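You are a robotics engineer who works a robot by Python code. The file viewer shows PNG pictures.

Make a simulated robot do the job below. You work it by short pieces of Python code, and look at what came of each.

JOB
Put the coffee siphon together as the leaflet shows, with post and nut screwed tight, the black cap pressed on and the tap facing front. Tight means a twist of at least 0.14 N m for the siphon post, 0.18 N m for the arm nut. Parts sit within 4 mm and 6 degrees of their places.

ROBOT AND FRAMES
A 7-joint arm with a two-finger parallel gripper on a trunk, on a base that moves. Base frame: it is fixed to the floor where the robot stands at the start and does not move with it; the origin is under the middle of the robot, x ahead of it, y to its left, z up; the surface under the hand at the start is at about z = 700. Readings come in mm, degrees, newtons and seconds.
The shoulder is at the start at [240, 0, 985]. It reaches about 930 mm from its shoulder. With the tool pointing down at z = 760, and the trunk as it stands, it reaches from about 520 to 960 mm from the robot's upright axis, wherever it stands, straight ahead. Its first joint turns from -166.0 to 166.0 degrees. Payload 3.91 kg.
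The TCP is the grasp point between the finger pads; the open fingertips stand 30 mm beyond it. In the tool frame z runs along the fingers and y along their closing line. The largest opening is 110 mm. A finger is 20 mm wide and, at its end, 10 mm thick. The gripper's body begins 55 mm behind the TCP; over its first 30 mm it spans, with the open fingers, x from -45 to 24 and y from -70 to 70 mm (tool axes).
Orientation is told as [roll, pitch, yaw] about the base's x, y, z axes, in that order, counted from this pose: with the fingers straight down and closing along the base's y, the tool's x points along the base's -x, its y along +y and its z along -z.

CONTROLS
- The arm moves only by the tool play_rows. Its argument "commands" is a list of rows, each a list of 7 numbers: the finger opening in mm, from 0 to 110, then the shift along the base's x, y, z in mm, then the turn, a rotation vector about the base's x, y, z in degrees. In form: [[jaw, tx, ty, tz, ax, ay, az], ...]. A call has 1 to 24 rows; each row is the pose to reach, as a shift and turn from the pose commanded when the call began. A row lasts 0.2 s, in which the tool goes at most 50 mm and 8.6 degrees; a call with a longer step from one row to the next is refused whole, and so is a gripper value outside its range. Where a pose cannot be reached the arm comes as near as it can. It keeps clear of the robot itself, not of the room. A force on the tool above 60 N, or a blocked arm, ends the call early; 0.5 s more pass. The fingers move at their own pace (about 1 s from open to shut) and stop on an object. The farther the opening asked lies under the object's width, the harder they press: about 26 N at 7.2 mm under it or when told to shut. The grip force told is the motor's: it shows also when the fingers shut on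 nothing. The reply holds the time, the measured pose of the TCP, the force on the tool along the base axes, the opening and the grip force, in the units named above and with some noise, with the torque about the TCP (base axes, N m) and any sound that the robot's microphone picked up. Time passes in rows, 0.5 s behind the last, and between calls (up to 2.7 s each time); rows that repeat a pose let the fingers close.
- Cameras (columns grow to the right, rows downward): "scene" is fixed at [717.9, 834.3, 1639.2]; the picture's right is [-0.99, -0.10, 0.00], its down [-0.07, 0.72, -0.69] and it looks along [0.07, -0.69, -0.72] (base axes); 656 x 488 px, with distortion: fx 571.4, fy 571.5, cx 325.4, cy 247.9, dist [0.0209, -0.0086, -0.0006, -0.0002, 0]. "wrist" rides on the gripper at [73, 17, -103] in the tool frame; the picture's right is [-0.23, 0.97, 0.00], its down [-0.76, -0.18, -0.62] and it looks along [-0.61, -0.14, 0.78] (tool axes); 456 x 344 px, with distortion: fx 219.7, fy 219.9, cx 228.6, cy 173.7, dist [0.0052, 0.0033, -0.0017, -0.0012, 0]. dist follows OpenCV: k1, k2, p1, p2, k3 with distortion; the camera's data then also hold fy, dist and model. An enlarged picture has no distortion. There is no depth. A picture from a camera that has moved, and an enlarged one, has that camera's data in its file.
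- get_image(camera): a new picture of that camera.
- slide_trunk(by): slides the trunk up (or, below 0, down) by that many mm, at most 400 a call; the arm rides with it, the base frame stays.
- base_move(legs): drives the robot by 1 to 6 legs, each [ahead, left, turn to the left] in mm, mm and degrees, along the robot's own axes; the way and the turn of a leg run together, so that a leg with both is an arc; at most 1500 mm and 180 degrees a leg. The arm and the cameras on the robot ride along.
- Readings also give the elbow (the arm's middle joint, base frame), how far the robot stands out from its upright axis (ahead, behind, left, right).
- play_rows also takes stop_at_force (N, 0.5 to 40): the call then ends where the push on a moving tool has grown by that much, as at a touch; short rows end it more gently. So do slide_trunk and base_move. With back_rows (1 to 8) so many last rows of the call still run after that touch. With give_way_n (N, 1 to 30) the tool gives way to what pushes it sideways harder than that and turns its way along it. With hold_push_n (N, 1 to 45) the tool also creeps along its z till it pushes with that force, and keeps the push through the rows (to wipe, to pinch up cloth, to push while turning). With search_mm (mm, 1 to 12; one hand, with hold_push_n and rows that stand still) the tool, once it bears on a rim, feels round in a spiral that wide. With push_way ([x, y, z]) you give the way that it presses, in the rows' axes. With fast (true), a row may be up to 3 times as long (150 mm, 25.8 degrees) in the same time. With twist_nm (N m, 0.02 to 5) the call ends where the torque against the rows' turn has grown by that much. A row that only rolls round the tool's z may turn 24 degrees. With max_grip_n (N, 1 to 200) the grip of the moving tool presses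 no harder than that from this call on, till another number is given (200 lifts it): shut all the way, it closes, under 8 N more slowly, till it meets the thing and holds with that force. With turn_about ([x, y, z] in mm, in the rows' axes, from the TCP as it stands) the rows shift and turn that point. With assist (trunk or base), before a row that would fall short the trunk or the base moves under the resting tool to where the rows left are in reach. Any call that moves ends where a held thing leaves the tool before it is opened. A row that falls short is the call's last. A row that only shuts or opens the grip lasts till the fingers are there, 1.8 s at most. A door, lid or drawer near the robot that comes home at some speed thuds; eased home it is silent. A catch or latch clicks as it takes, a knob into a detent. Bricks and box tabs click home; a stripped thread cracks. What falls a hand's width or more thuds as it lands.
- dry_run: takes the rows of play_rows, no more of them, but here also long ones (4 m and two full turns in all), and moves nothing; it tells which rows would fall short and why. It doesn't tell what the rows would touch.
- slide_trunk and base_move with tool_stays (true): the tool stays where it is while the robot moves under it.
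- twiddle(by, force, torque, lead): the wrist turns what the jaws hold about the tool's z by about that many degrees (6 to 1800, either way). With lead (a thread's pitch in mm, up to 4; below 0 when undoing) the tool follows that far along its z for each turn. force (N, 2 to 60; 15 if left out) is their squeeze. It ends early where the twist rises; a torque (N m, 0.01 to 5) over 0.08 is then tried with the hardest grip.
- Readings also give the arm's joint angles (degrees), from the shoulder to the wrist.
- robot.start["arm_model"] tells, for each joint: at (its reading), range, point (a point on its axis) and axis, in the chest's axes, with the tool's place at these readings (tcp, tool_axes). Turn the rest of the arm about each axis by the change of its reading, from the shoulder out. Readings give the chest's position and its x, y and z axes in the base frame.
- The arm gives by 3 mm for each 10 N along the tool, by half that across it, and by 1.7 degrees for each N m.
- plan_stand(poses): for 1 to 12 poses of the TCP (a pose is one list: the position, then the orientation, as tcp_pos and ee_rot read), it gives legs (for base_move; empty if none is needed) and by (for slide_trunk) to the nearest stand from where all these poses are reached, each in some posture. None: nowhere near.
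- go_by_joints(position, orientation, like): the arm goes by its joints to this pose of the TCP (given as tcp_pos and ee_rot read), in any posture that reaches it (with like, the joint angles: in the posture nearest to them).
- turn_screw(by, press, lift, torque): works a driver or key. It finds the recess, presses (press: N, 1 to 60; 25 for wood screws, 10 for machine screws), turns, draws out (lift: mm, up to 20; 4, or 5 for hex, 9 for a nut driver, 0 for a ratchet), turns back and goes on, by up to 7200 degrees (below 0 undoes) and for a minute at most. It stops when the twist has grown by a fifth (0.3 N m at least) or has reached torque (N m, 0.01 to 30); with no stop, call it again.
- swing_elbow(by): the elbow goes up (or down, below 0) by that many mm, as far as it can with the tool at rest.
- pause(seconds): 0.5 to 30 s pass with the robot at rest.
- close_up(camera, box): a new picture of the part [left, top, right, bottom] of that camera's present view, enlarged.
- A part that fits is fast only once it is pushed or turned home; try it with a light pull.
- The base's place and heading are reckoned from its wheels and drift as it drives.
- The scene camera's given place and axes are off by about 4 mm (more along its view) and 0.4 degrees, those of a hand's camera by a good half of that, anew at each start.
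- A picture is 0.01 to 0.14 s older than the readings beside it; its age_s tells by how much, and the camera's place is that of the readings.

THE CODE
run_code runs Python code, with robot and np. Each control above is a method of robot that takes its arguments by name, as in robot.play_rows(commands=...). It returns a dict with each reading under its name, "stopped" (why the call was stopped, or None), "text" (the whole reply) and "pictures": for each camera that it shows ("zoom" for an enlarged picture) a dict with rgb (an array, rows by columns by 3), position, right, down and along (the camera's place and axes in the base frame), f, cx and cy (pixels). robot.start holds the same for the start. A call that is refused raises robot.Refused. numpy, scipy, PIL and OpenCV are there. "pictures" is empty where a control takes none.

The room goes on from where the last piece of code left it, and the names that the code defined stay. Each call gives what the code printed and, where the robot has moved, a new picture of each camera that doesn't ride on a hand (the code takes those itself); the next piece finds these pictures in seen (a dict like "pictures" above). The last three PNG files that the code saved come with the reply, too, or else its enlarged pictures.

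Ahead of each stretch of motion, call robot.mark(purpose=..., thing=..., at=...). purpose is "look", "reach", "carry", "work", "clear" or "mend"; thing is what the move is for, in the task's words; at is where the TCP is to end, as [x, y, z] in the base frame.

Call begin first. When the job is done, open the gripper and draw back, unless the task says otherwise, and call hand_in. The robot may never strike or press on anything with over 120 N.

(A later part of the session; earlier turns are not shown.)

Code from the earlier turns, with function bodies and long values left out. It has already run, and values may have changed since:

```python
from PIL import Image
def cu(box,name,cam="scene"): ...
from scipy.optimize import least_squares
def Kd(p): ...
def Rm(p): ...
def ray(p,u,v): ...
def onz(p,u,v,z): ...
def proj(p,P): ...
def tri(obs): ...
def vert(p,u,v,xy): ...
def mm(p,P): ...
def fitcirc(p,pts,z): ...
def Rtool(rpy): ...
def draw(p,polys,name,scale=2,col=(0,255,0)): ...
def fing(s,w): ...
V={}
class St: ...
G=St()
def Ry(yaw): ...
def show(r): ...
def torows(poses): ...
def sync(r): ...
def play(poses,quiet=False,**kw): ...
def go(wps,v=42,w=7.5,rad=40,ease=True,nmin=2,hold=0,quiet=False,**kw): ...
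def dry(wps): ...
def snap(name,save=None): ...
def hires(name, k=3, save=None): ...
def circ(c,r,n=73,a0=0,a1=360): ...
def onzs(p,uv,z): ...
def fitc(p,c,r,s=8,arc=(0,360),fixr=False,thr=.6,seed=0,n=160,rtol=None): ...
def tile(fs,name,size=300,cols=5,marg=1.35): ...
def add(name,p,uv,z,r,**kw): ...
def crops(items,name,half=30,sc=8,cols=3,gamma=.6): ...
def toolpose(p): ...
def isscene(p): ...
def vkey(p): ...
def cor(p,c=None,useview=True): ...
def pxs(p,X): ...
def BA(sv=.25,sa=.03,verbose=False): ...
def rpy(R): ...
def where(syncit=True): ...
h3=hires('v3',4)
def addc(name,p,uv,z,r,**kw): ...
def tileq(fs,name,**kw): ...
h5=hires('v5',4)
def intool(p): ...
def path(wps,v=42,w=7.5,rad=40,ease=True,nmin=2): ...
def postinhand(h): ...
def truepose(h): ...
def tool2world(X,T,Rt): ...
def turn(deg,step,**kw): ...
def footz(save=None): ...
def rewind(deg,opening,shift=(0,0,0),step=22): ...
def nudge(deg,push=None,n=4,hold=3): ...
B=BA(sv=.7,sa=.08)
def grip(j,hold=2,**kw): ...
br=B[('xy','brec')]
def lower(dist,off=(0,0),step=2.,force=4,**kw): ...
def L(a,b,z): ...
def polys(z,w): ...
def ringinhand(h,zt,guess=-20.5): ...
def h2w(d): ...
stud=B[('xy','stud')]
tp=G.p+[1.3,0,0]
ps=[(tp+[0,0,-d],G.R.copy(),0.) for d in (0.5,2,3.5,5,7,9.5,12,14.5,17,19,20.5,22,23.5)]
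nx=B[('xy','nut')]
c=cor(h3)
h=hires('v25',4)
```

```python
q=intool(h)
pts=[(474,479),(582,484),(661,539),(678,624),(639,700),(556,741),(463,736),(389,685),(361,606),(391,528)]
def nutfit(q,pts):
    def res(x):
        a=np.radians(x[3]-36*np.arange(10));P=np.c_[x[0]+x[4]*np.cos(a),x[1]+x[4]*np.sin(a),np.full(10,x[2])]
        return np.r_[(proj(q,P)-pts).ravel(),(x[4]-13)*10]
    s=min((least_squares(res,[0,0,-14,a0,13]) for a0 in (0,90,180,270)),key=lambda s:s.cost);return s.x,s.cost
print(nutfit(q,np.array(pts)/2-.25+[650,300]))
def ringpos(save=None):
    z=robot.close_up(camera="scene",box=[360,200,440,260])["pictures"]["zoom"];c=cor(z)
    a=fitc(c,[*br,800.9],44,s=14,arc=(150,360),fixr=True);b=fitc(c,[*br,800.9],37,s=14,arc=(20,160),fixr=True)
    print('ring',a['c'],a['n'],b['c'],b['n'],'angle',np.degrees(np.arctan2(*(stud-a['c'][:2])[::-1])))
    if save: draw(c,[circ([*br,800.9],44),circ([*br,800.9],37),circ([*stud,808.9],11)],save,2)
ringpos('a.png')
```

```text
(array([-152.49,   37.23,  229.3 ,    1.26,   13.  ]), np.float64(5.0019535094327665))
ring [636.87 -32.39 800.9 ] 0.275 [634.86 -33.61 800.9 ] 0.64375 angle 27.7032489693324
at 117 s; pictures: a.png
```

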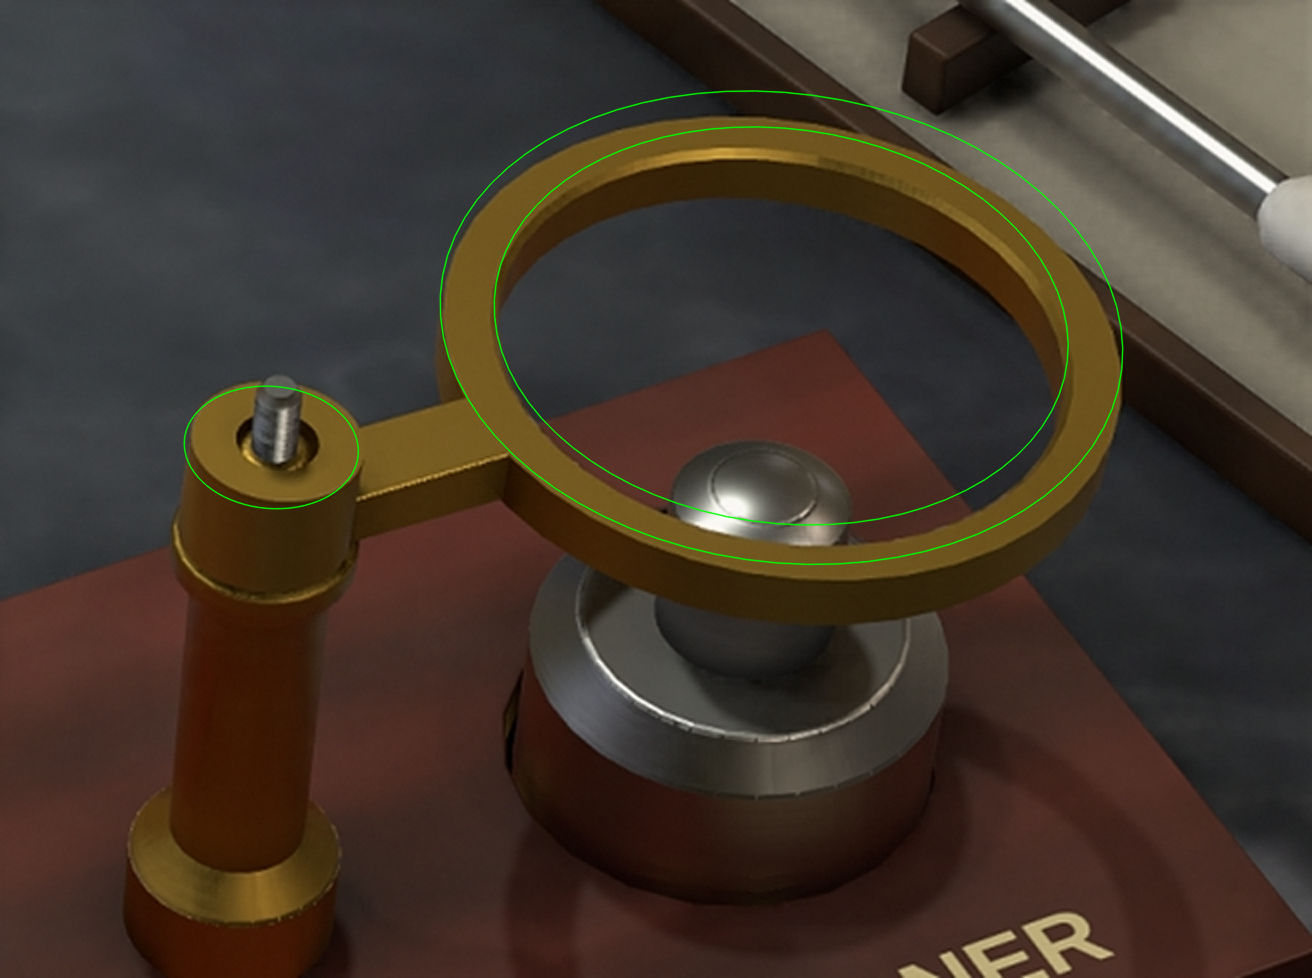

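```python
def nutfit(q,pts,z0):
    def res(x):
        a=np.radians(x[3]-36*np.arange(10));P=np.c_[x[0]+x[4]*np.cos(a),x[1]+x[4]*np.sin(a),np.full(10,x[2])]
        return np.r_[(proj(q,P)-pts).ravel(),(x[2]-z0)*3]
    s=min((least_squares(res,[0,0,z0,a0,13],bounds=([-20,-20,-40,-400,10],[20,20,20,400,16])) for a0 in (0,90,180,270)),key=lambda s:s.cost);return s.x,s.cost
x,_=nutfit(q,np.array(pts)/2-.25+[650,300],-13.5);print(x,_)
fb=fitc(q,[x[0],x[1],-39.8],9,s=10,arc=(120,210),fixr=True);print(fb['c'],fb['n'])
tp=G.p+h2w([x[0],x[1],0])
r=play([(tp,G.R.copy(),G.jaw)]+[(tp,G.R.copy(),0.)]*3)
G.p=np.r_[nx,746.]
robot.mark(purpose="carry",thing="arm nut",at=[*stud,856])
ps=path([([262,-340,830],Ry(165)),([520,-150,895],Ry(230)),([*stud,900],Ry(280)),([*stud,878],Ry(280))],v=44,w=8.2,rad=40);print(len(ps))
r=play(ps+[ps[-1]])
T,Rt=where(False)
h=hires('v26',4)
Image.fromarray(h['rgb'][100:900,400:1500]).save('a.png')
zS=cu([350,190,430,250],"c.png")
```

```text
[ -0.77  -1.47 -13.5  181.26  13.17] 5.001953509432387
[ -0.76  -1.54 -39.8 ] 1.0
t 118.1 tcp [259.1, -343.1, 745.8] rot [0.1, 0.0, 157.6] F [0.3, 0.8, -0.6] M [0.02, 0.0, 0.0] w 24.5 gf 26.2 stopped: None
   j [22.1, 103.5, 102.5, 134.3, 88.9, 71.6, -132.4] elbow [550.1, -164.1, 1062.8] chest [139.6, -0.5, 986.1] base [0.7, -1.3, -0.1]
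   >> ['mean force: [-0.16, 0.2, 0.1]', "joints allow a turn about the tool's z of: [300.0, -40.0]"]
18
t 122.2 tcp [701.9, 3.7, 879.5] rot [0.1, 0.1, -79.7] F [-1.1, 0.2, 0.0] M [-0.01, 0.0, -0.01] w 24.5 gf 26.5 stopped: None
   j [-56.8, 104.5, 85.4, 109.7, 74.9, 89.4, -153.6] elbow [457.3, 272.5, 1077.5] chest [139.3, 0.5, 985.3] base [0.7, -1.3, -0.1]
   >> ["joints allow a turn about the tool's z of: [320.0, -20.0]"]
cam-derived tcp [702.35   4.21 879.26] rpy [  0.17   0.07 -79.62] | minus cmd [1.52 3.02 1.26] [ 0.1  -0.15  0.38]
at 122 s; pictures: scene, a.png, c.png
```

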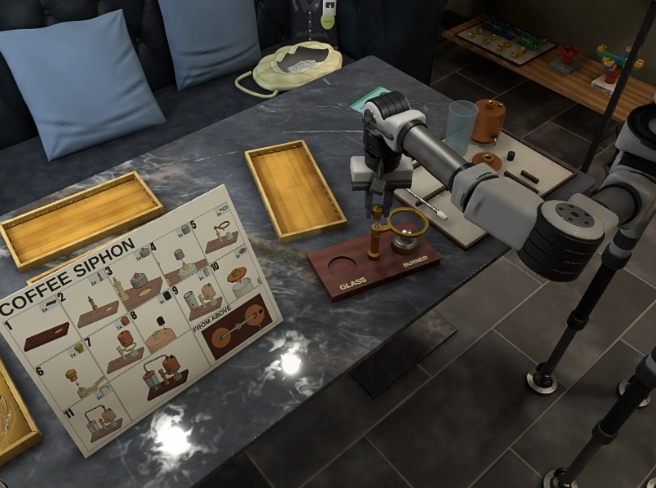

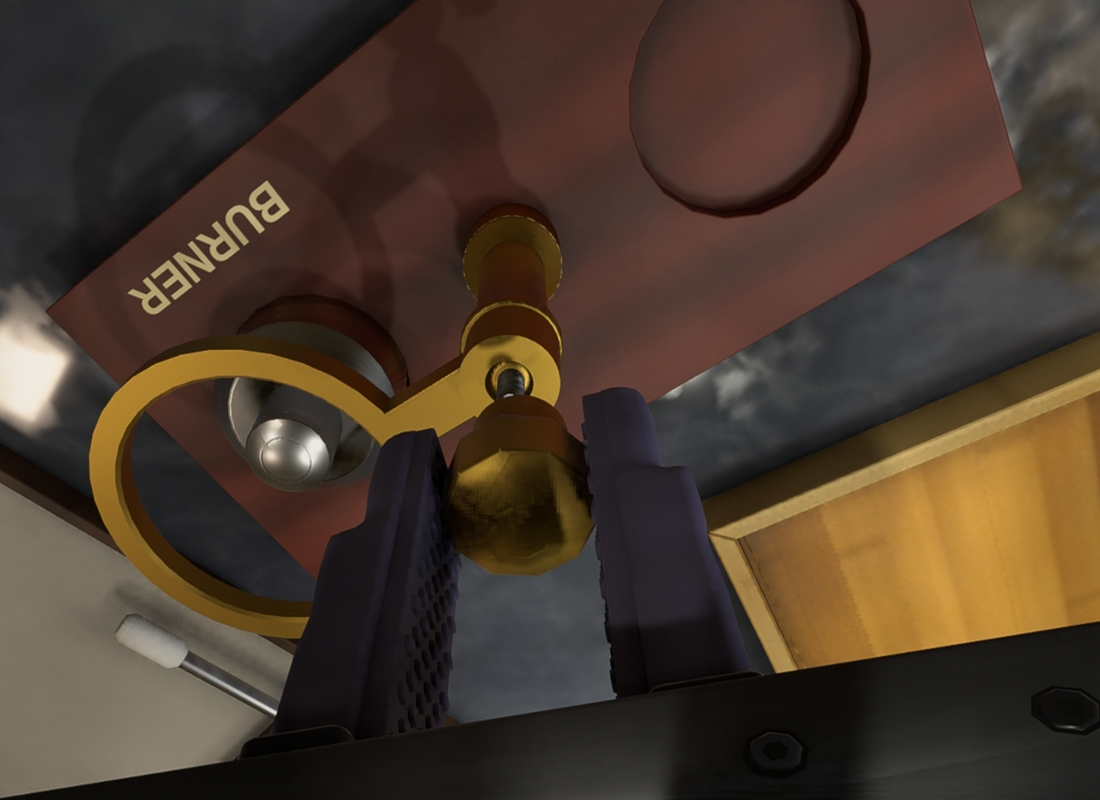

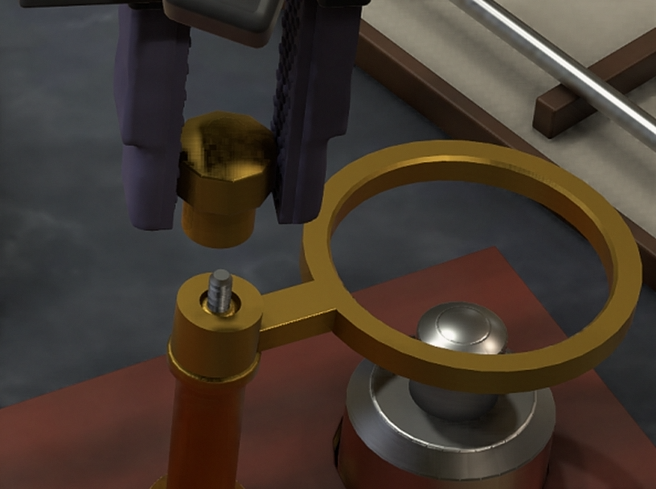

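```python
q=intool(h);c=cor(h)
fb=fitc(q,[0,0,-39.8],9,s=10,arc=(120,215),fixr=True);print(fb['c'],fb['n'],tool2world(fb['c'],T,Rt))
a=fitc(c,[*stud,734.4],13.93,s=12);b=fitc(c,[*stud,793.4],12,s=10,arc=(40,160),fixr=True);d=fitc(c,[*stud,809.3],11,s=12);e=fitc(c,[*br,798.5],44,s=16,arc=(150,330),fixr=True);g=fitc(c,[*B[('xy','grec')],720.8],31.5,s=10)
for f in(a,b,d,e,g):print(f['c'],round(f['r'],2),f['n'])
print('ring angle',np.degrees(np.arctan2(*(d['c']-e['c'])[1::-1])),'board',np.degrees(np.arctan2(*(g['c']-a['c'])[1::-1])))
tile([fb,a,b,d,e,g],'b.png',cols=3,size=400)
```

```text
[  1.03  -0.18 -39.8 ] 0.9625 [702.46   3.23 839.46]
[700.4    1.17 734.4 ] 14.28 0.6875
[700.68  -0.06 793.4 ] 12 0.7625
[699.85   0.39 809.3 ] 11.23 0.59375
[637.45 -35.49 798.5 ] 44 0.38125
[765.    39.78 720.8 ] 31.65 0.95625
ring angle 29.895162494833084 board 30.859292621269738
at 122 s; pictures: b.png
```

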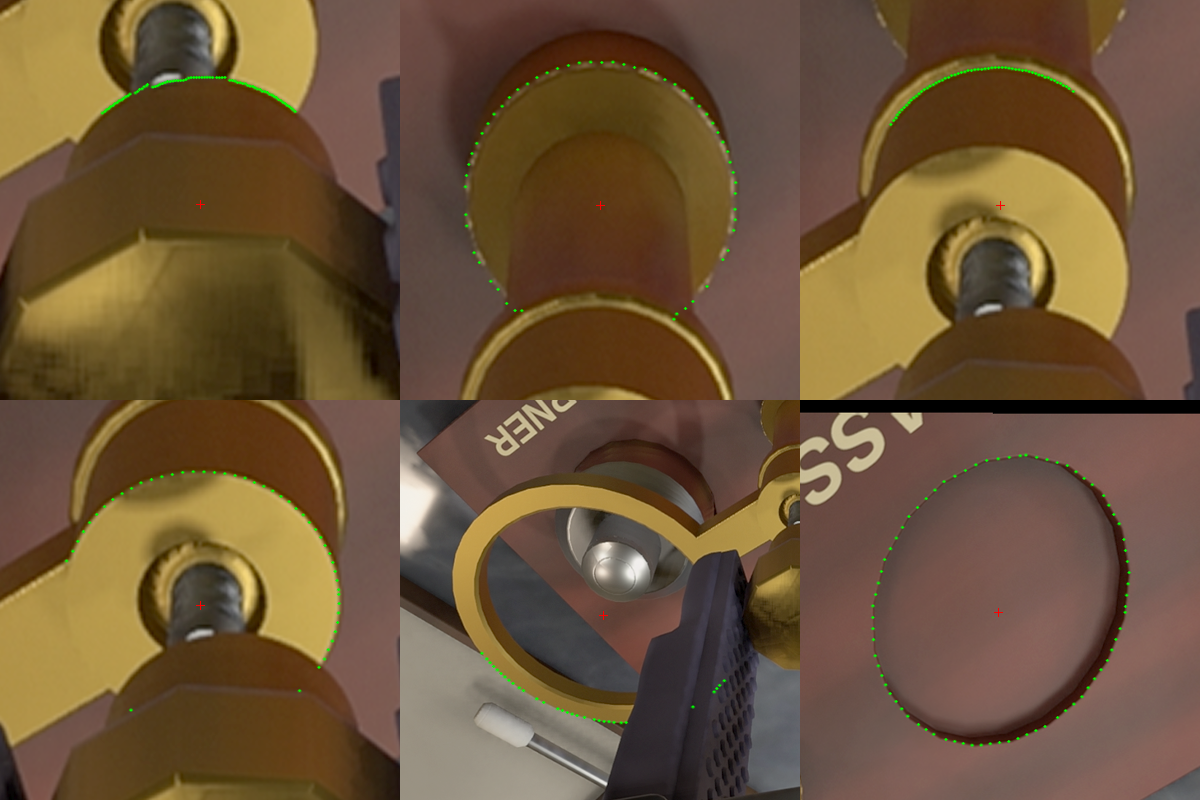

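```python
tp=G.p+[-1.9,-2.0,-16]
r=go([(tp+[0,0,8],None),(tp,None)],v=6,hold=1)
T,Rt=where(False)
h=hires('v27',4);q=intool(h);c=cor(h)
fb=fitc(q,[1,0,-39.8],9,s=6,arc=(120,215),fixr=True);print(fb['c'],fb['n'],tool2world(fb['c'],T,Rt))
a=fitc(c,[*stud,734.4],13.93,s=12);d=fitc(c,[*stud,809.3],11,s=12,arc=(30,170))
for f in(a,d):print(f['c'],round(f['r'],2),f['n'])
zS=cu([355,195,405,232],"c.png")
cS=cor(zS);draw(cS,[circ([*stud,T[2]-39.8],9),circ([*stud,793.4],12),np.array([[*stud,720],[*stud,870]])],'a.png',2)
```

```text
t 123.7 tcp [698.9, 2.1, 860.5] rot [0.1, 0.0, -79.9] F [-0.2, 0.4, -0.9] M [-0.02, 0.03, -0.02] w 24.5 gf 26.2 stopped: None
   j [-56.7, 103.5, 87.1, 110.9, 76.4, 87.9, -154.4] elbow [461.9, 272.7, 1068.5] chest [139.4, 0.5, 985.3] base [0.7, -1.3, -0.1]
   >> ["joints allow a turn about the tool's z of: [320.0, -20.0]"]
cam-derived tcp [701.37   1.26 860.87] rpy [  0.13  -0.01 -79.73] | minus cmd [ 2.44  2.07 -1.13] [ 0.01 -0.13  0.27]
[  0.9  -0.2 -39.8] 0.9 [701.42   0.35 821.07]
[702.31   1.05 734.4 ] 14.21 0.68125
[701.77   0.64 809.3 ] 10.98 0.85625
at 124 s; pictures: scene, c.png, a.png
```

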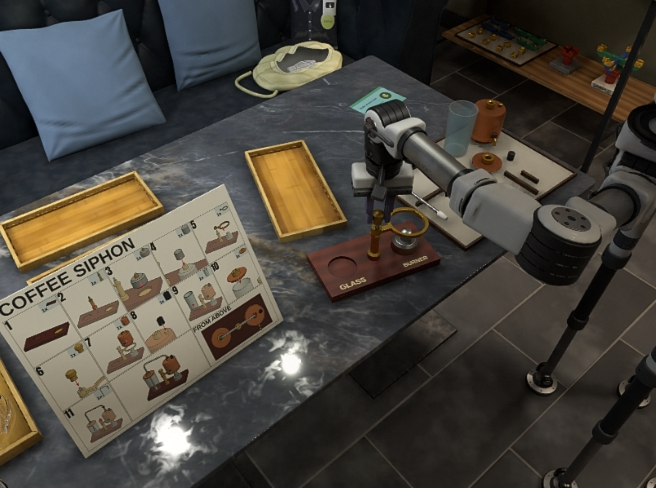

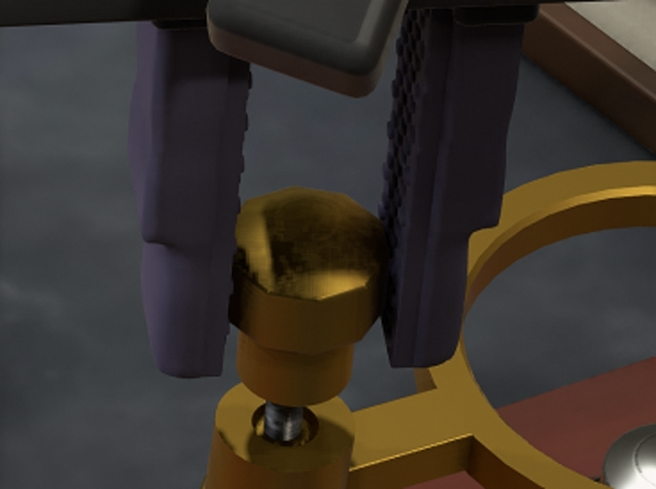

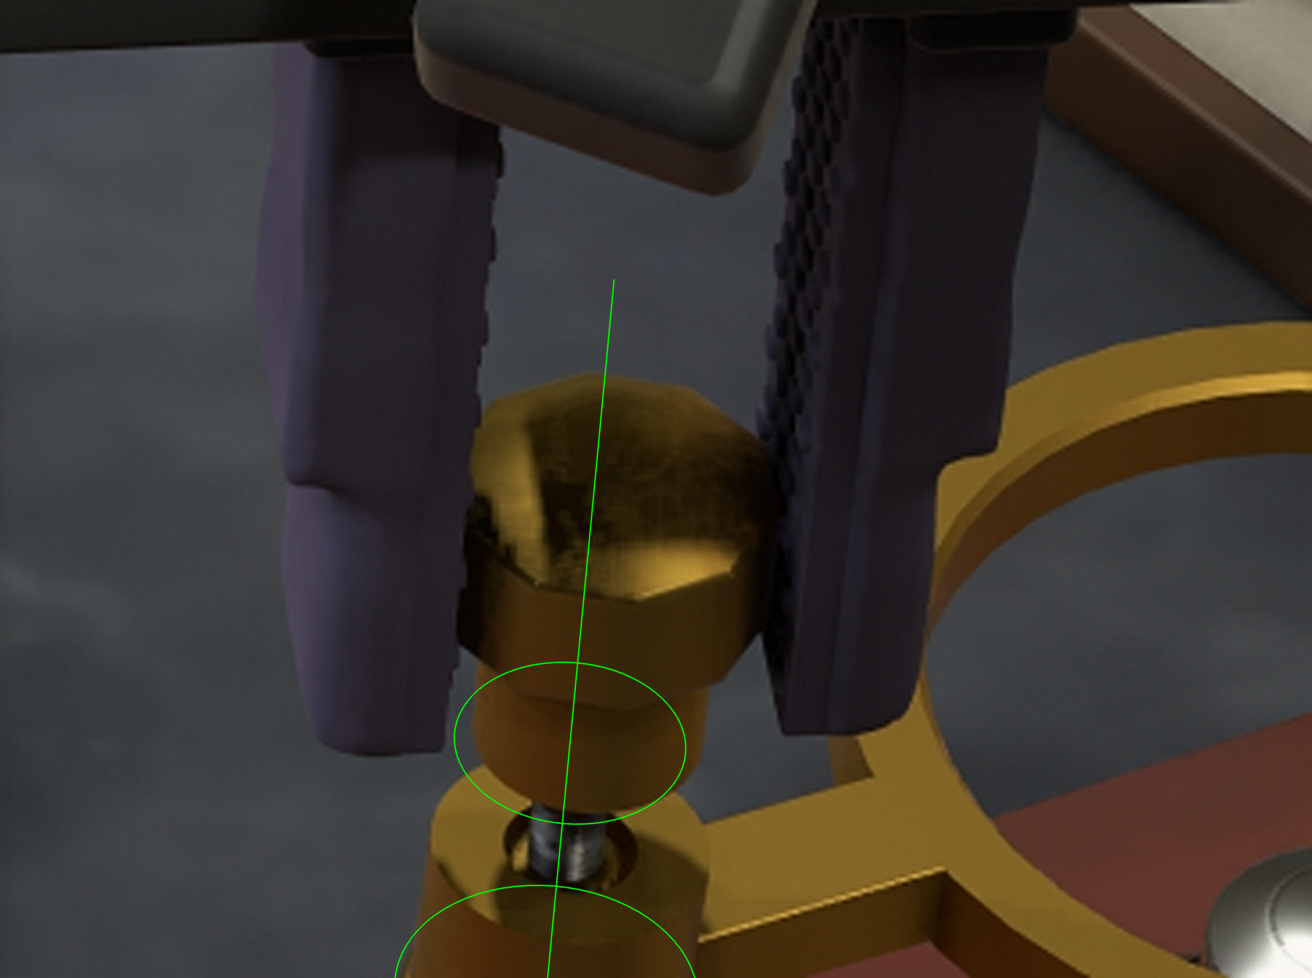

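```python
r=lower(12,(.8,.6),step=1.2,force=4)
T,Rt=where(False)
h=hires('v28',4);q=intool(h);c=cor(h)
fb=fitc(q,[1,0,-39.8],9,s=6,arc=(120,215),fixr=True);print(fb['c'],fb['n'],tool2world(fb['c'],T,Rt))
a=fitc(c,[*stud,734.4],13.93,s=12);print(a['c'])
zS=cu([355,195,415,240],"c.png")
```

```text
t 126.0 tcp [700.1, 1.7, 852.9] rot [0.0, 0.1, -79.9] F [-0.4, -0.4, -0.4] M [0.02, 0.03, -0.02] w 24.5 gf 25.6 stopped: stopped in row 9: the force on the tool changed by as much as was asked; the commanded pose now lies on the row's line, as far along as the tool got
   j [-56.6, 103.0, 88.1, 111.0, 77.3, 87.2, -154.5] elbow [461.6, 272.6, 1067.5] chest [139.4, 0.5, 985.3] base [0.7, -1.3, -0.1]
   >> ["joints allow a turn about the tool's z of: [320.0, -20.0]", "stopped in row 9: the force on the tool changed by as much as was asked; the commanded pose now lies on the row's line, as far along as the tool got"]
cam-derived tcp [700.47   2.1  852.11] rpy [  0.02   0.15 -79.84] | minus cmd [ 0.74  2.31 -0.39] [0.15 0.01 0.16]
[  0.9   -0.15 -39.8 ] 0.975 [700.48   1.3  812.31]
[700.3    1.77 734.4 ]
at 126 s; pictures: scene, c.png
```

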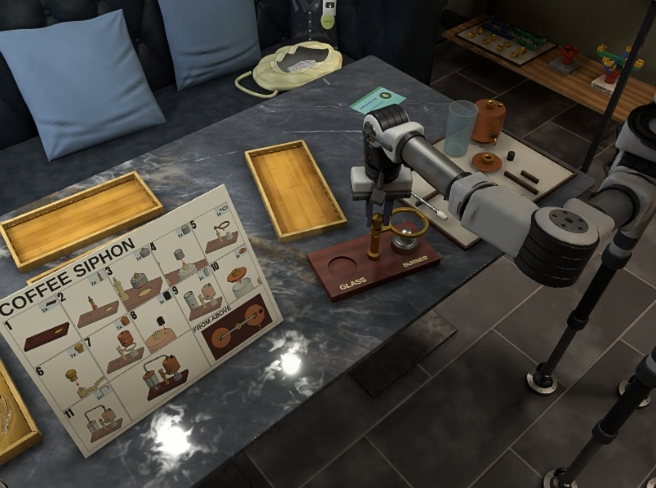

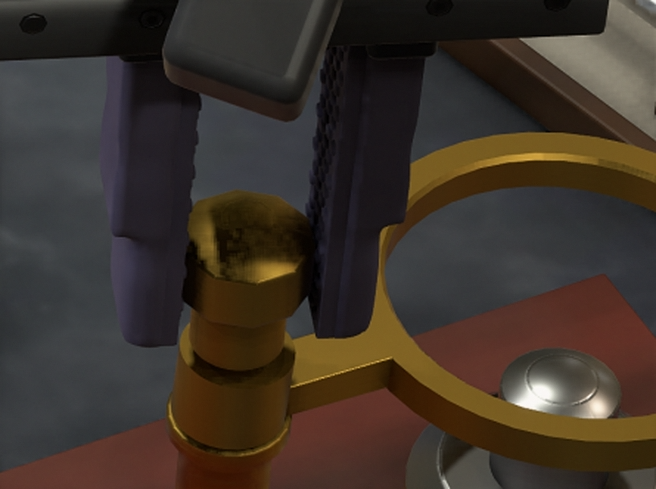

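```python
robot.mark(purpose="work",thing="arm nut",at=[*stud,849])
def nutz(save=None):
    z=robot.close_up(camera="scene",box=[355,195,435,255])["pictures"]["zoom"];c=cor(z)
    if save: draw(c,[circ([*br,801.3],44),circ([*stud,809.3],9)],save,2)
r=turn(-315,15,hold_push_n=4,twist_nm=0.22,turn_about=[0,-.85,0])
T,Rt=where(False)
nutz('a.png')
```

```text
t 130.7 tcp [700.3, 0.6, 851.5] rot [0.0, 0.0, -35.0] F [-0.9, 0.8, 2.6] M [0.06, 0.07, 0.01] w 24.5 gf 26.1 stopped: None
   j [-55.4, 91.2, 80.2, 111.0, 85.4, 98.7, 158.8] elbow [474.0, 276.4, 999.3] chest [139.3, 0.5, 985.3] base [0.7, -1.3, -0.1]
['robot x, y, heading: [0.7, -1.3, -0.1]', 'stands out: [752.0, 340.0, 345.0, 340.0]', 'chest position: [139.3, 0.5, 985.3]', 'chest axes: [[1.0, 0.0, 0.0002], [0.0, 1.0, 0.0], [-0.0002, 0.0, 1.0]]']
cam-derived tcp [699.39   1.08 851.03] rpy [  0.1    0.11 -34.85] | minus cmd [-0.91  0.48 -0.47] [0.15 0.03 0.15]
at 131 s; pictures: scene, a.png
```

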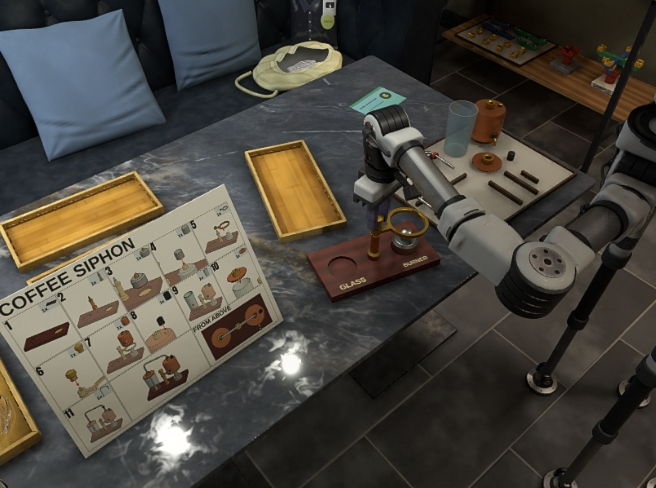

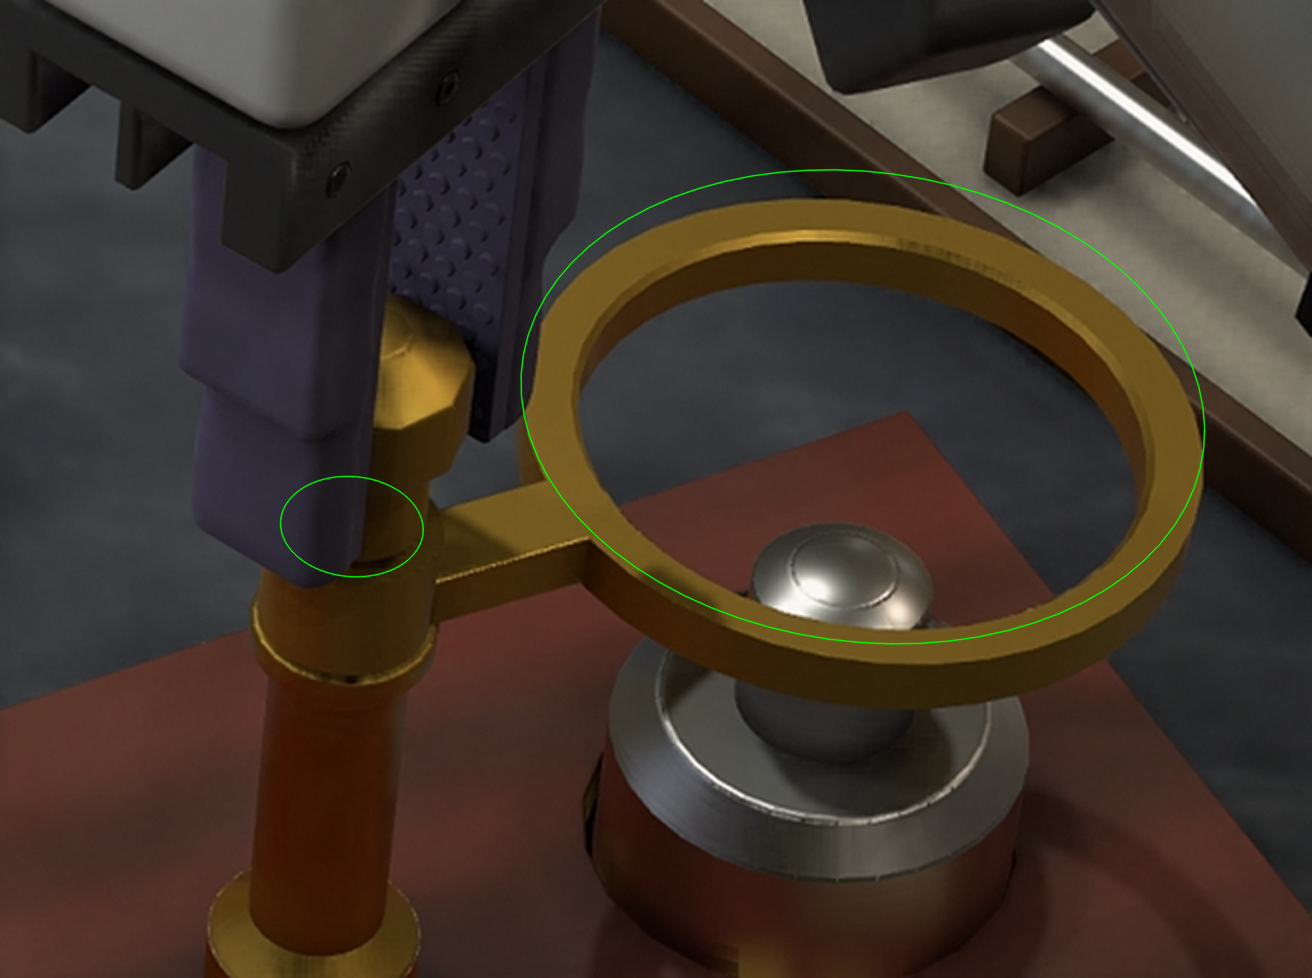

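```python
r=rewind(324,39,(.7,-.4,2.5))
r=turn(-324,15,hold_push_n=4,twist_nm=0.22)
T,Rt=where(False)
nutz('a.png')
```

```text
t 135.9 tcp [700.1, 0.6, 852.1] rot [0.1, 0.1, -70.6] F [-1.1, 0.0, 0.3] M [0.02, -0.03, 0.01] w 24.5 gf 25.8 stopped: None
   j [-56.5, 110.1, 93.0, 111.0, 72.2, 80.4, -161.9] elbow [456.0, 262.2, 1107.0] chest [139.3, 0.5, 985.2] base [0.7, -1.3, -0.1]
["joints allow a turn about the tool's z of: [330.0, -10.0]", 'trunk travel left (down, up): [-500.0, 182.0]', 'robot x, y, heading: [0.7, -1.3, -0.1]', 'stands out: [761.0, 340.0, 340.0, 340.0]', 'chest position: [139.3, 0.5, 985.2]', 'chest axes: [[1.0, 0.0, 0.0001], [0.0, 1.0, 0.0], [-0.0001, 0.0, 1.0]]']
t 140.8 tcp [700.8, -0.3, 850.6] rot [0.1, 0.3, -35.1] F [-4.1, 0.4, 2.0] M [0.0, -0.03, -0.02] w 24.5 gf 26.5 stopped: None
   j [-55.4, 92.7, 81.3, 110.8, 84.4, 97.5, 159.0] elbow [475.3, 275.4, 1006.5] chest [139.1, 0.5, 985.2] base [0.7, -1.3, -0.1]
['robot x, y, heading: [0.7, -1.3, -0.1]', 'stands out: [753.0, 340.0, 344.0, 340.0]', 'chest position: [139.1, 0.5, 985.2]', 'chest axes: [[1.0, 0.0, 0.0004], [0.0, 1.0, 0.0], [-0.0004, 0.0, 1.0]]']
cam-derived tcp [700.76   0.49 851.11] rpy [  0.09   0.29 -34.9 ] | minus cmd [-0.04  0.79  0.51] [-0.02  0.    0.2 ]
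at 141 s; pictures: scene, a.png
```

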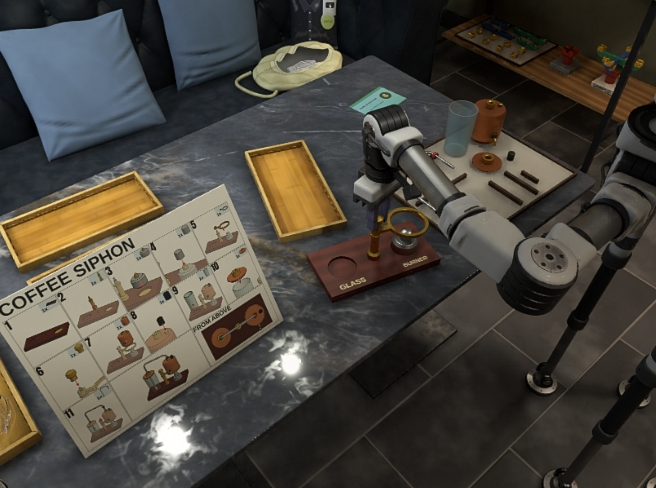

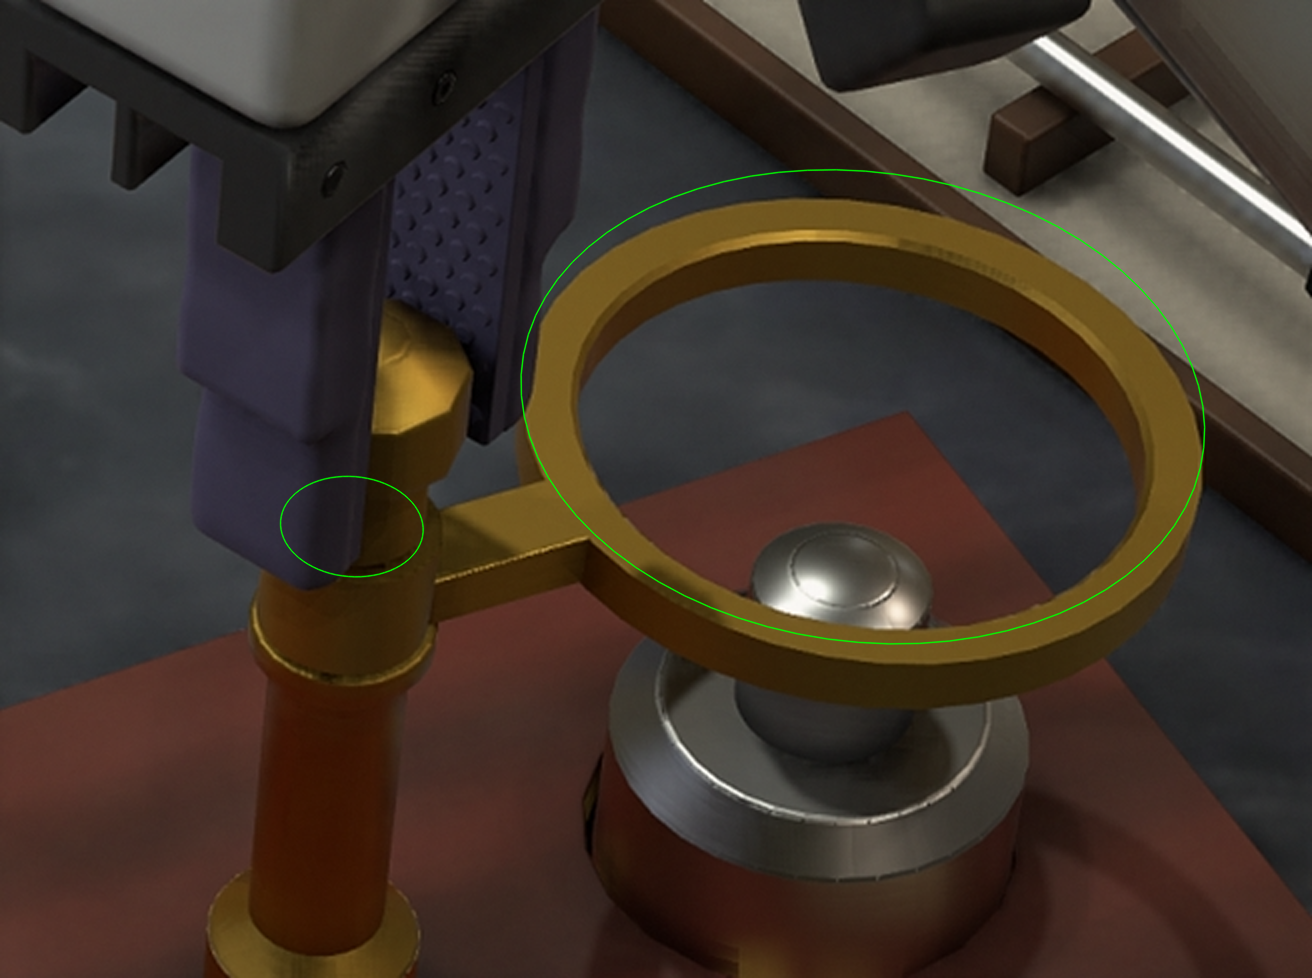

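```python
r=rewind(324,39,(-.4,.1,2.0))
r=turn(-170,12,hold_push_n=5,twist_nm=0.22)
T,Rt=where(False)
nutz('a.png')
```

```text
t 146.4 tcp [700.7, 0.2, 850.5] rot [0.0, 0.1, -70.6] F [-0.6, -0.7, 0.1] M [0.0, 0.03, 0.0] w 24.5 gf 26.1 stopped: None
   j [-56.2, 111.6, 94.0, 111.0, 71.2, 79.0, -161.6] elbow [455.3, 259.1, 1115.2] chest [140.2, -0.3, 984.5] base [0.7, -1.3, -0.1]
["joints allow a turn about the tool's z of: [330.0, -10.0]", 'trunk travel left (down, up): [-500.0, 182.0]', 'robot x, y, heading: [0.7, -1.3, -0.1]', 'stands out: [761.0, 340.0, 340.0, 340.0]', 'chest position: [140.2, -0.3, 984.5]', 'chest axes: [[1.0, 0.0, 0.0001], [0.0, 1.0, 0.0], [-0.0001, 0.0, 1.0]]']
t 149.7 tcp [700.6, 2.4, 849.9] rot [0.2, 0.2, 119.1] F [-3.0, 1.0, 3.6] M [-0.02, 0.06, 0.0] w 24.5 gf 26.2 stopped: None
   j [-56.3, 99.0, 85.6, 110.8, 79.8, 90.9, 6.0] elbow [464.9, 278.7, 1041.7] chest [139.9, -0.1, 984.6] base [0.7, -1.3, -0.1]
['robot x, y, heading: [0.7, -1.3, -0.1]', 'stands out: [761.0, 340.0, 345.0, 340.0]', 'chest position: [139.9, -0.1, 984.6]', 'chest axes: [[1.0, 0.0001, 0.0006], [-0.0001, 1.0, -0.0002], [-0.0006, 0.0002, 1.0]]']
cam-derived tcp [700.11   0.32 850.77] rpy [  0.24   0.13 119.28] | minus cmd [-0.49 -2.08  0.87] [0.04 0.07 0.18]
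at 150 s; pictures: scene, a.png
```

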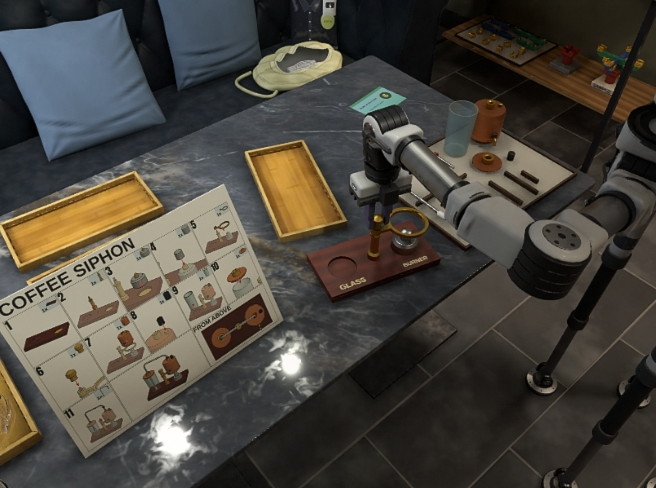

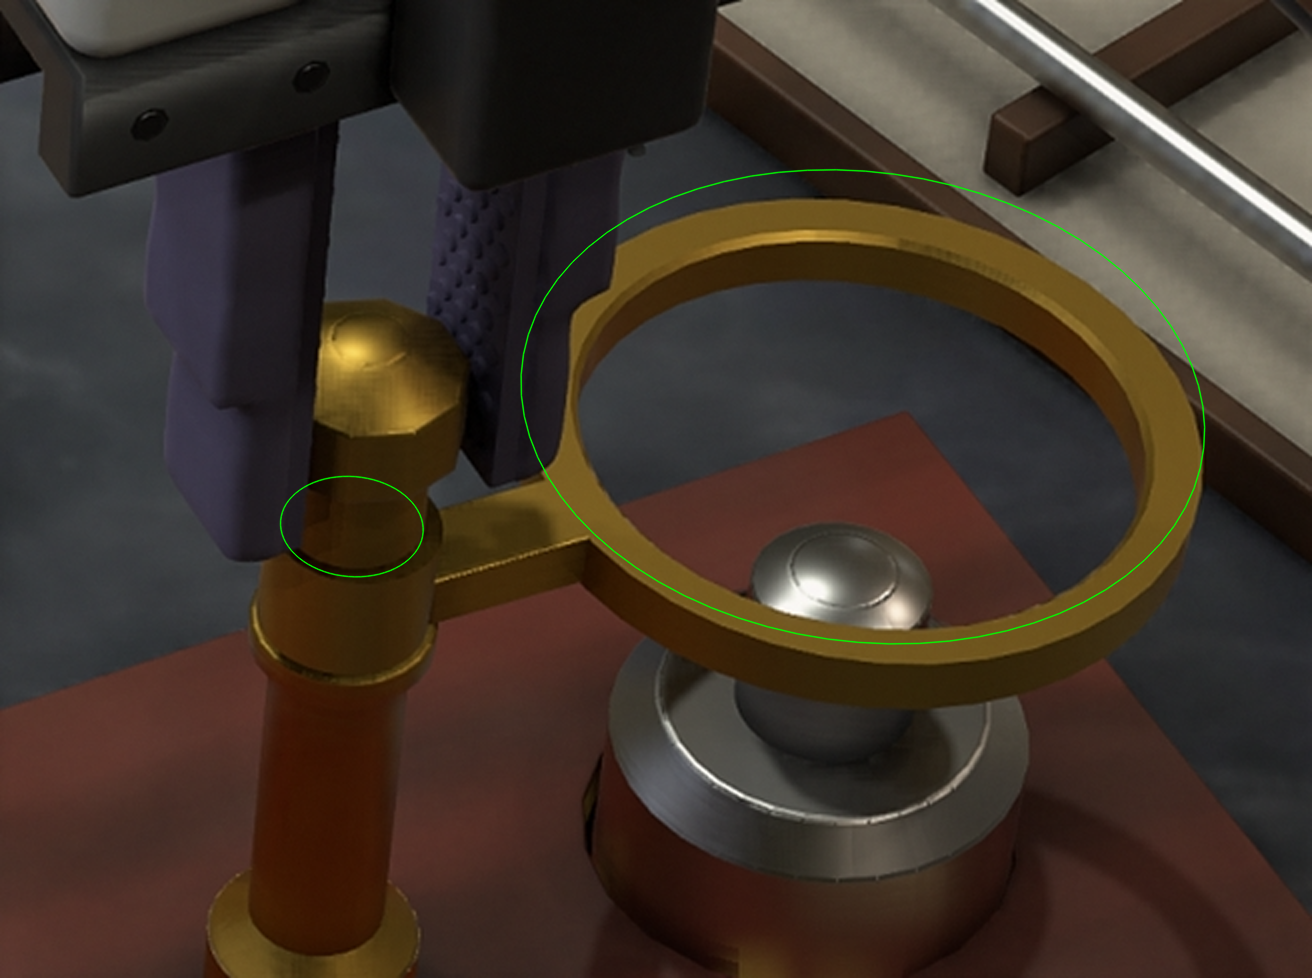

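```python
r=turn(-154,11,hold_push_n=6,twist_nm=0.22)
T,Rt=where(False)
nutz('a.png')
```

```text
t 152.9 tcp [700.9, 1.1, 851.3] rot [0.3, 0.0, -34.4] F [0.2, 0.2, 5.5] M [0.01, 0.08, 0.04] w 24.5 gf 25.9 stopped: None
   j [-55.5, 93.1, 81.6, 110.9, 84.2, 96.9, 158.5] elbow [473.2, 274.4, 1008.7] chest [139.9, -0.3, 984.6] base [0.7, -1.3, -0.1]
['robot x, y, heading: [0.7, -1.3, -0.1]', 'stands out: [752.0, 340.0, 343.0, 340.0]', 'chest position: [139.9, -0.3, 984.6]', 'chest axes: [[1.0, 0.0, 0.0006], [0.0, 1.0, 0.0], [-0.0006, 0.0, 1.0]]']
cam-derived tcp [701.99   2.04 850.11] rpy [  0.27   0.16 -34.32] | minus cmd [ 1.09  0.94 -1.19] [0.07 0.15 0.08]
at 153 s; pictures: scene, a.png
```

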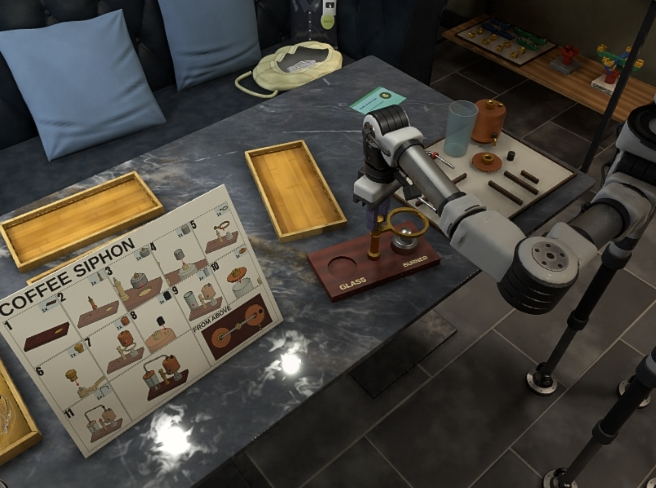

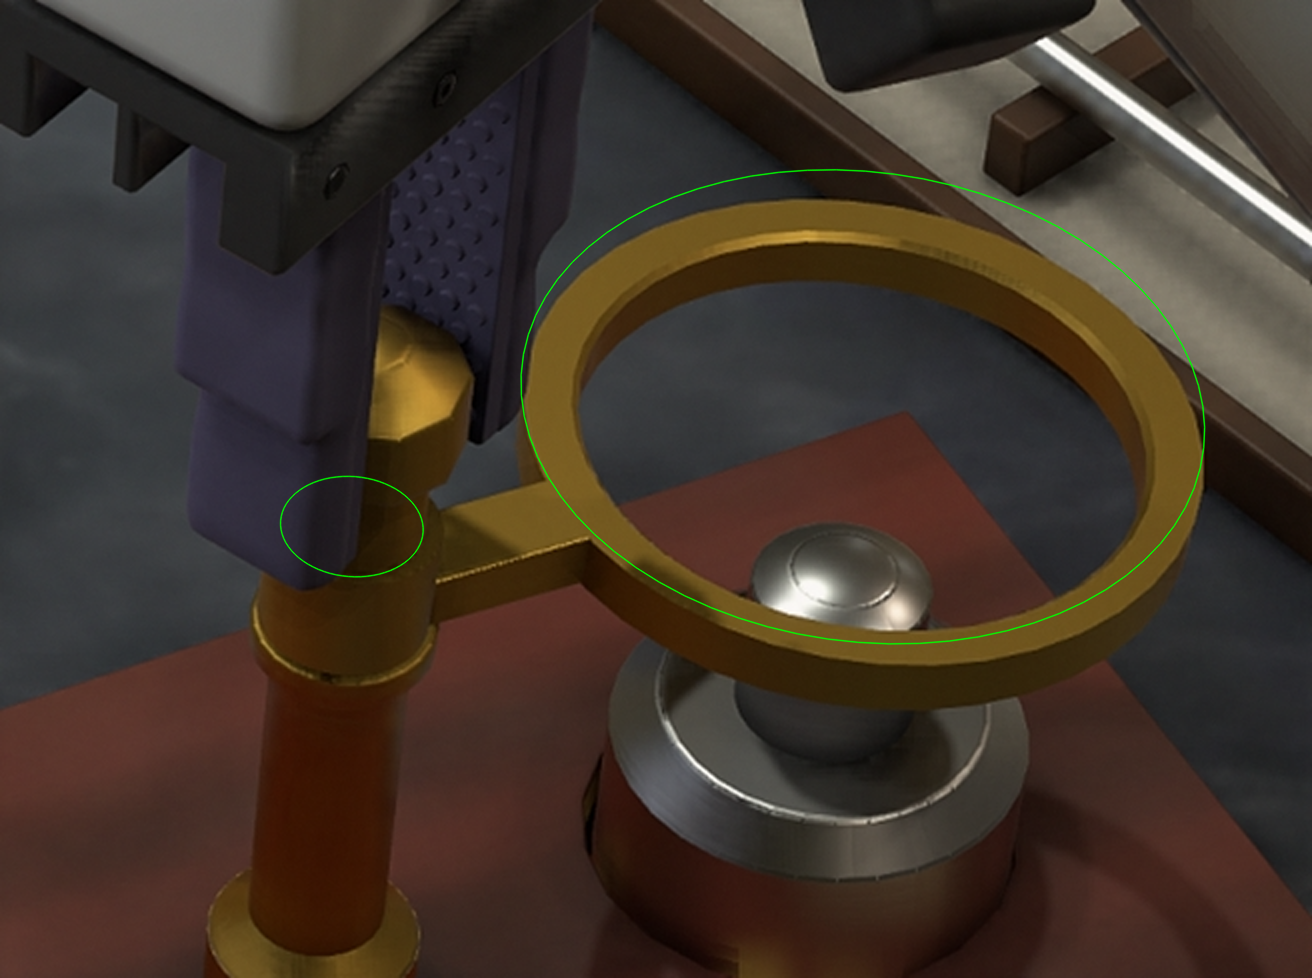

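```python
r=rewind(324,39,(0,0,2.0))
r=turn(-160,10,hold_push_n=8,twist_nm=0.22)
T,Rt=where(False)
nutz('a.png')
```

```text
t 158.3 tcp [700.8, -0.4, 849.7] rot [0.2, -0.1, -71.1] F [-1.0, 0.4, 0.0] M [0.04, 0.02, 0.03] w 24.5 gf 26.4 stopped: None
   j [-56.3, 111.9, 94.6, 111.1, 71.0, 78.1, -161.0] elbow [455.0, 258.8, 1116.3] chest [138.7, 0.0, 986.1] base [0.7, -1.3, -0.1]
["joints allow a turn about the tool's z of: [330.0, -10.0]", 'trunk travel left (down, up): [-499.0, 183.0]', 'robot x, y, heading: [0.7, -1.3, -0.1]', 'stands out: [761.0, 340.0, 340.0, 340.0]', 'chest position: [138.7, 0.0, 986.1]', 'chest axes: [[1.0, 0.0, 0.0001], [0.0, 1.0, 0.0], [-0.0001, 0.0, 1.0]]']
t 162.0 tcp [700.6, -0.0, 849.3] rot [0.1, -0.2, 129.3] F [-0.7, 4.4, 8.7] M [0.01, 0.02, 0.04] w 24.5 gf 26.2 stopped: None
   j [-56.3, 100.0, 86.5, 110.8, 79.3, 89.8, -4.2] elbow [462.8, 273.6, 1051.0] chest [138.3, 0.2, 986.2] base [0.7, -1.3, -0.1]
['robot x, y, heading: [0.7, -1.3, -0.1]', 'stands out: [759.0, 340.0, 345.0, 340.0]', 'chest position: [138.3, 0.2, 986.2]', 'chest axes: [[1.0, 0.0001, 0.0007], [-0.0001, 1.0, -0.0002], [-0.0007, 0.0002, 1.0]]']
cam-derived tcp [700.99   0.86 848.76] rpy [  0.16  -0.01 129.47] | minus cmd [ 0.39  0.86 -0.54] [-0.19 -0.08  0.17]
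at 162 s; pictures: scene, a.png
```

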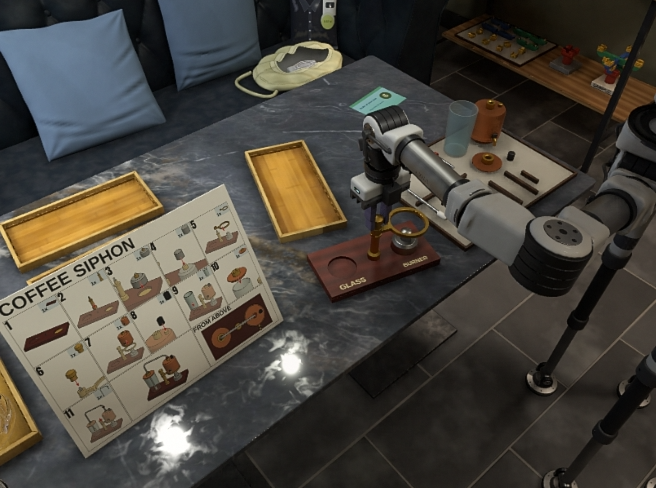

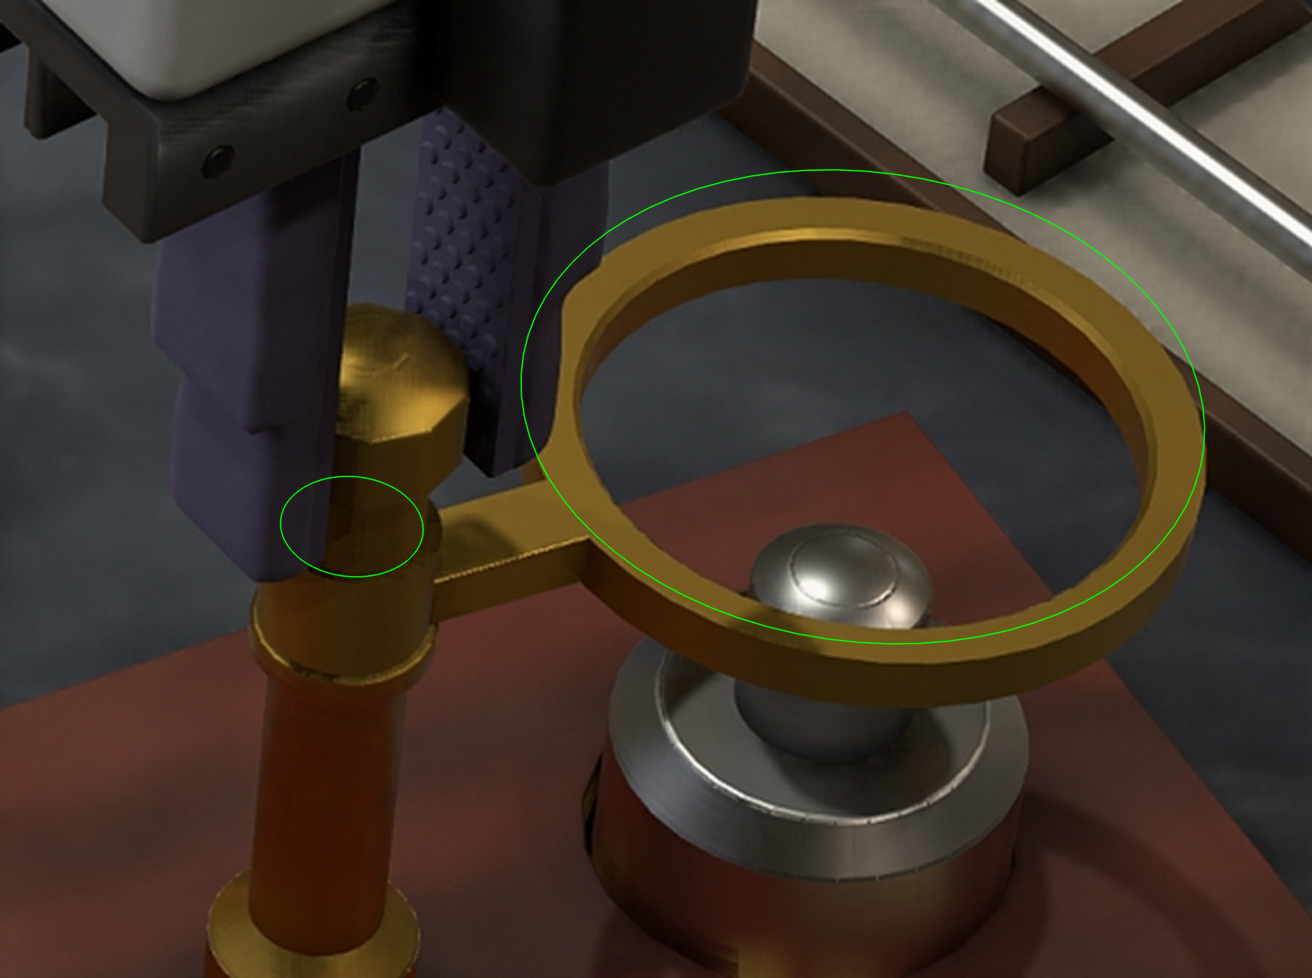

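```python
r=turn(-50,8,hold_push_n=8,twist_nm=0.22)
nutz('a.png')
```

```text
t 163.6 tcp [700.1, 1.1, 849.1] rot [0.2, -0.1, 79.4] F [-0.4, 3.4, 5.7] M [0.0, 0.08, 0.02] w 24.5 gf 26.4 stopped: None
   j [-56.0, 97.6, 84.9, 110.8, 81.1, 92.3, 45.3] elbow [470.7, 271.0, 1034.2] chest [138.5, 0.2, 986.1] base [0.7, -1.3, -0.1]
['robot x, y, heading: [0.7, -1.3, -0.1]', 'stands out: [760.0, 340.0, 344.0, 340.0]', 'chest position: [138.5, 0.2, 986.1]', 'chest axes: [[1.0, 0.0, 0.0005], [0.0, 1.0, -0.0002], [-0.0005, 0.0002, 1.0]]']
at 164 s; pictures: scene, a.png
```

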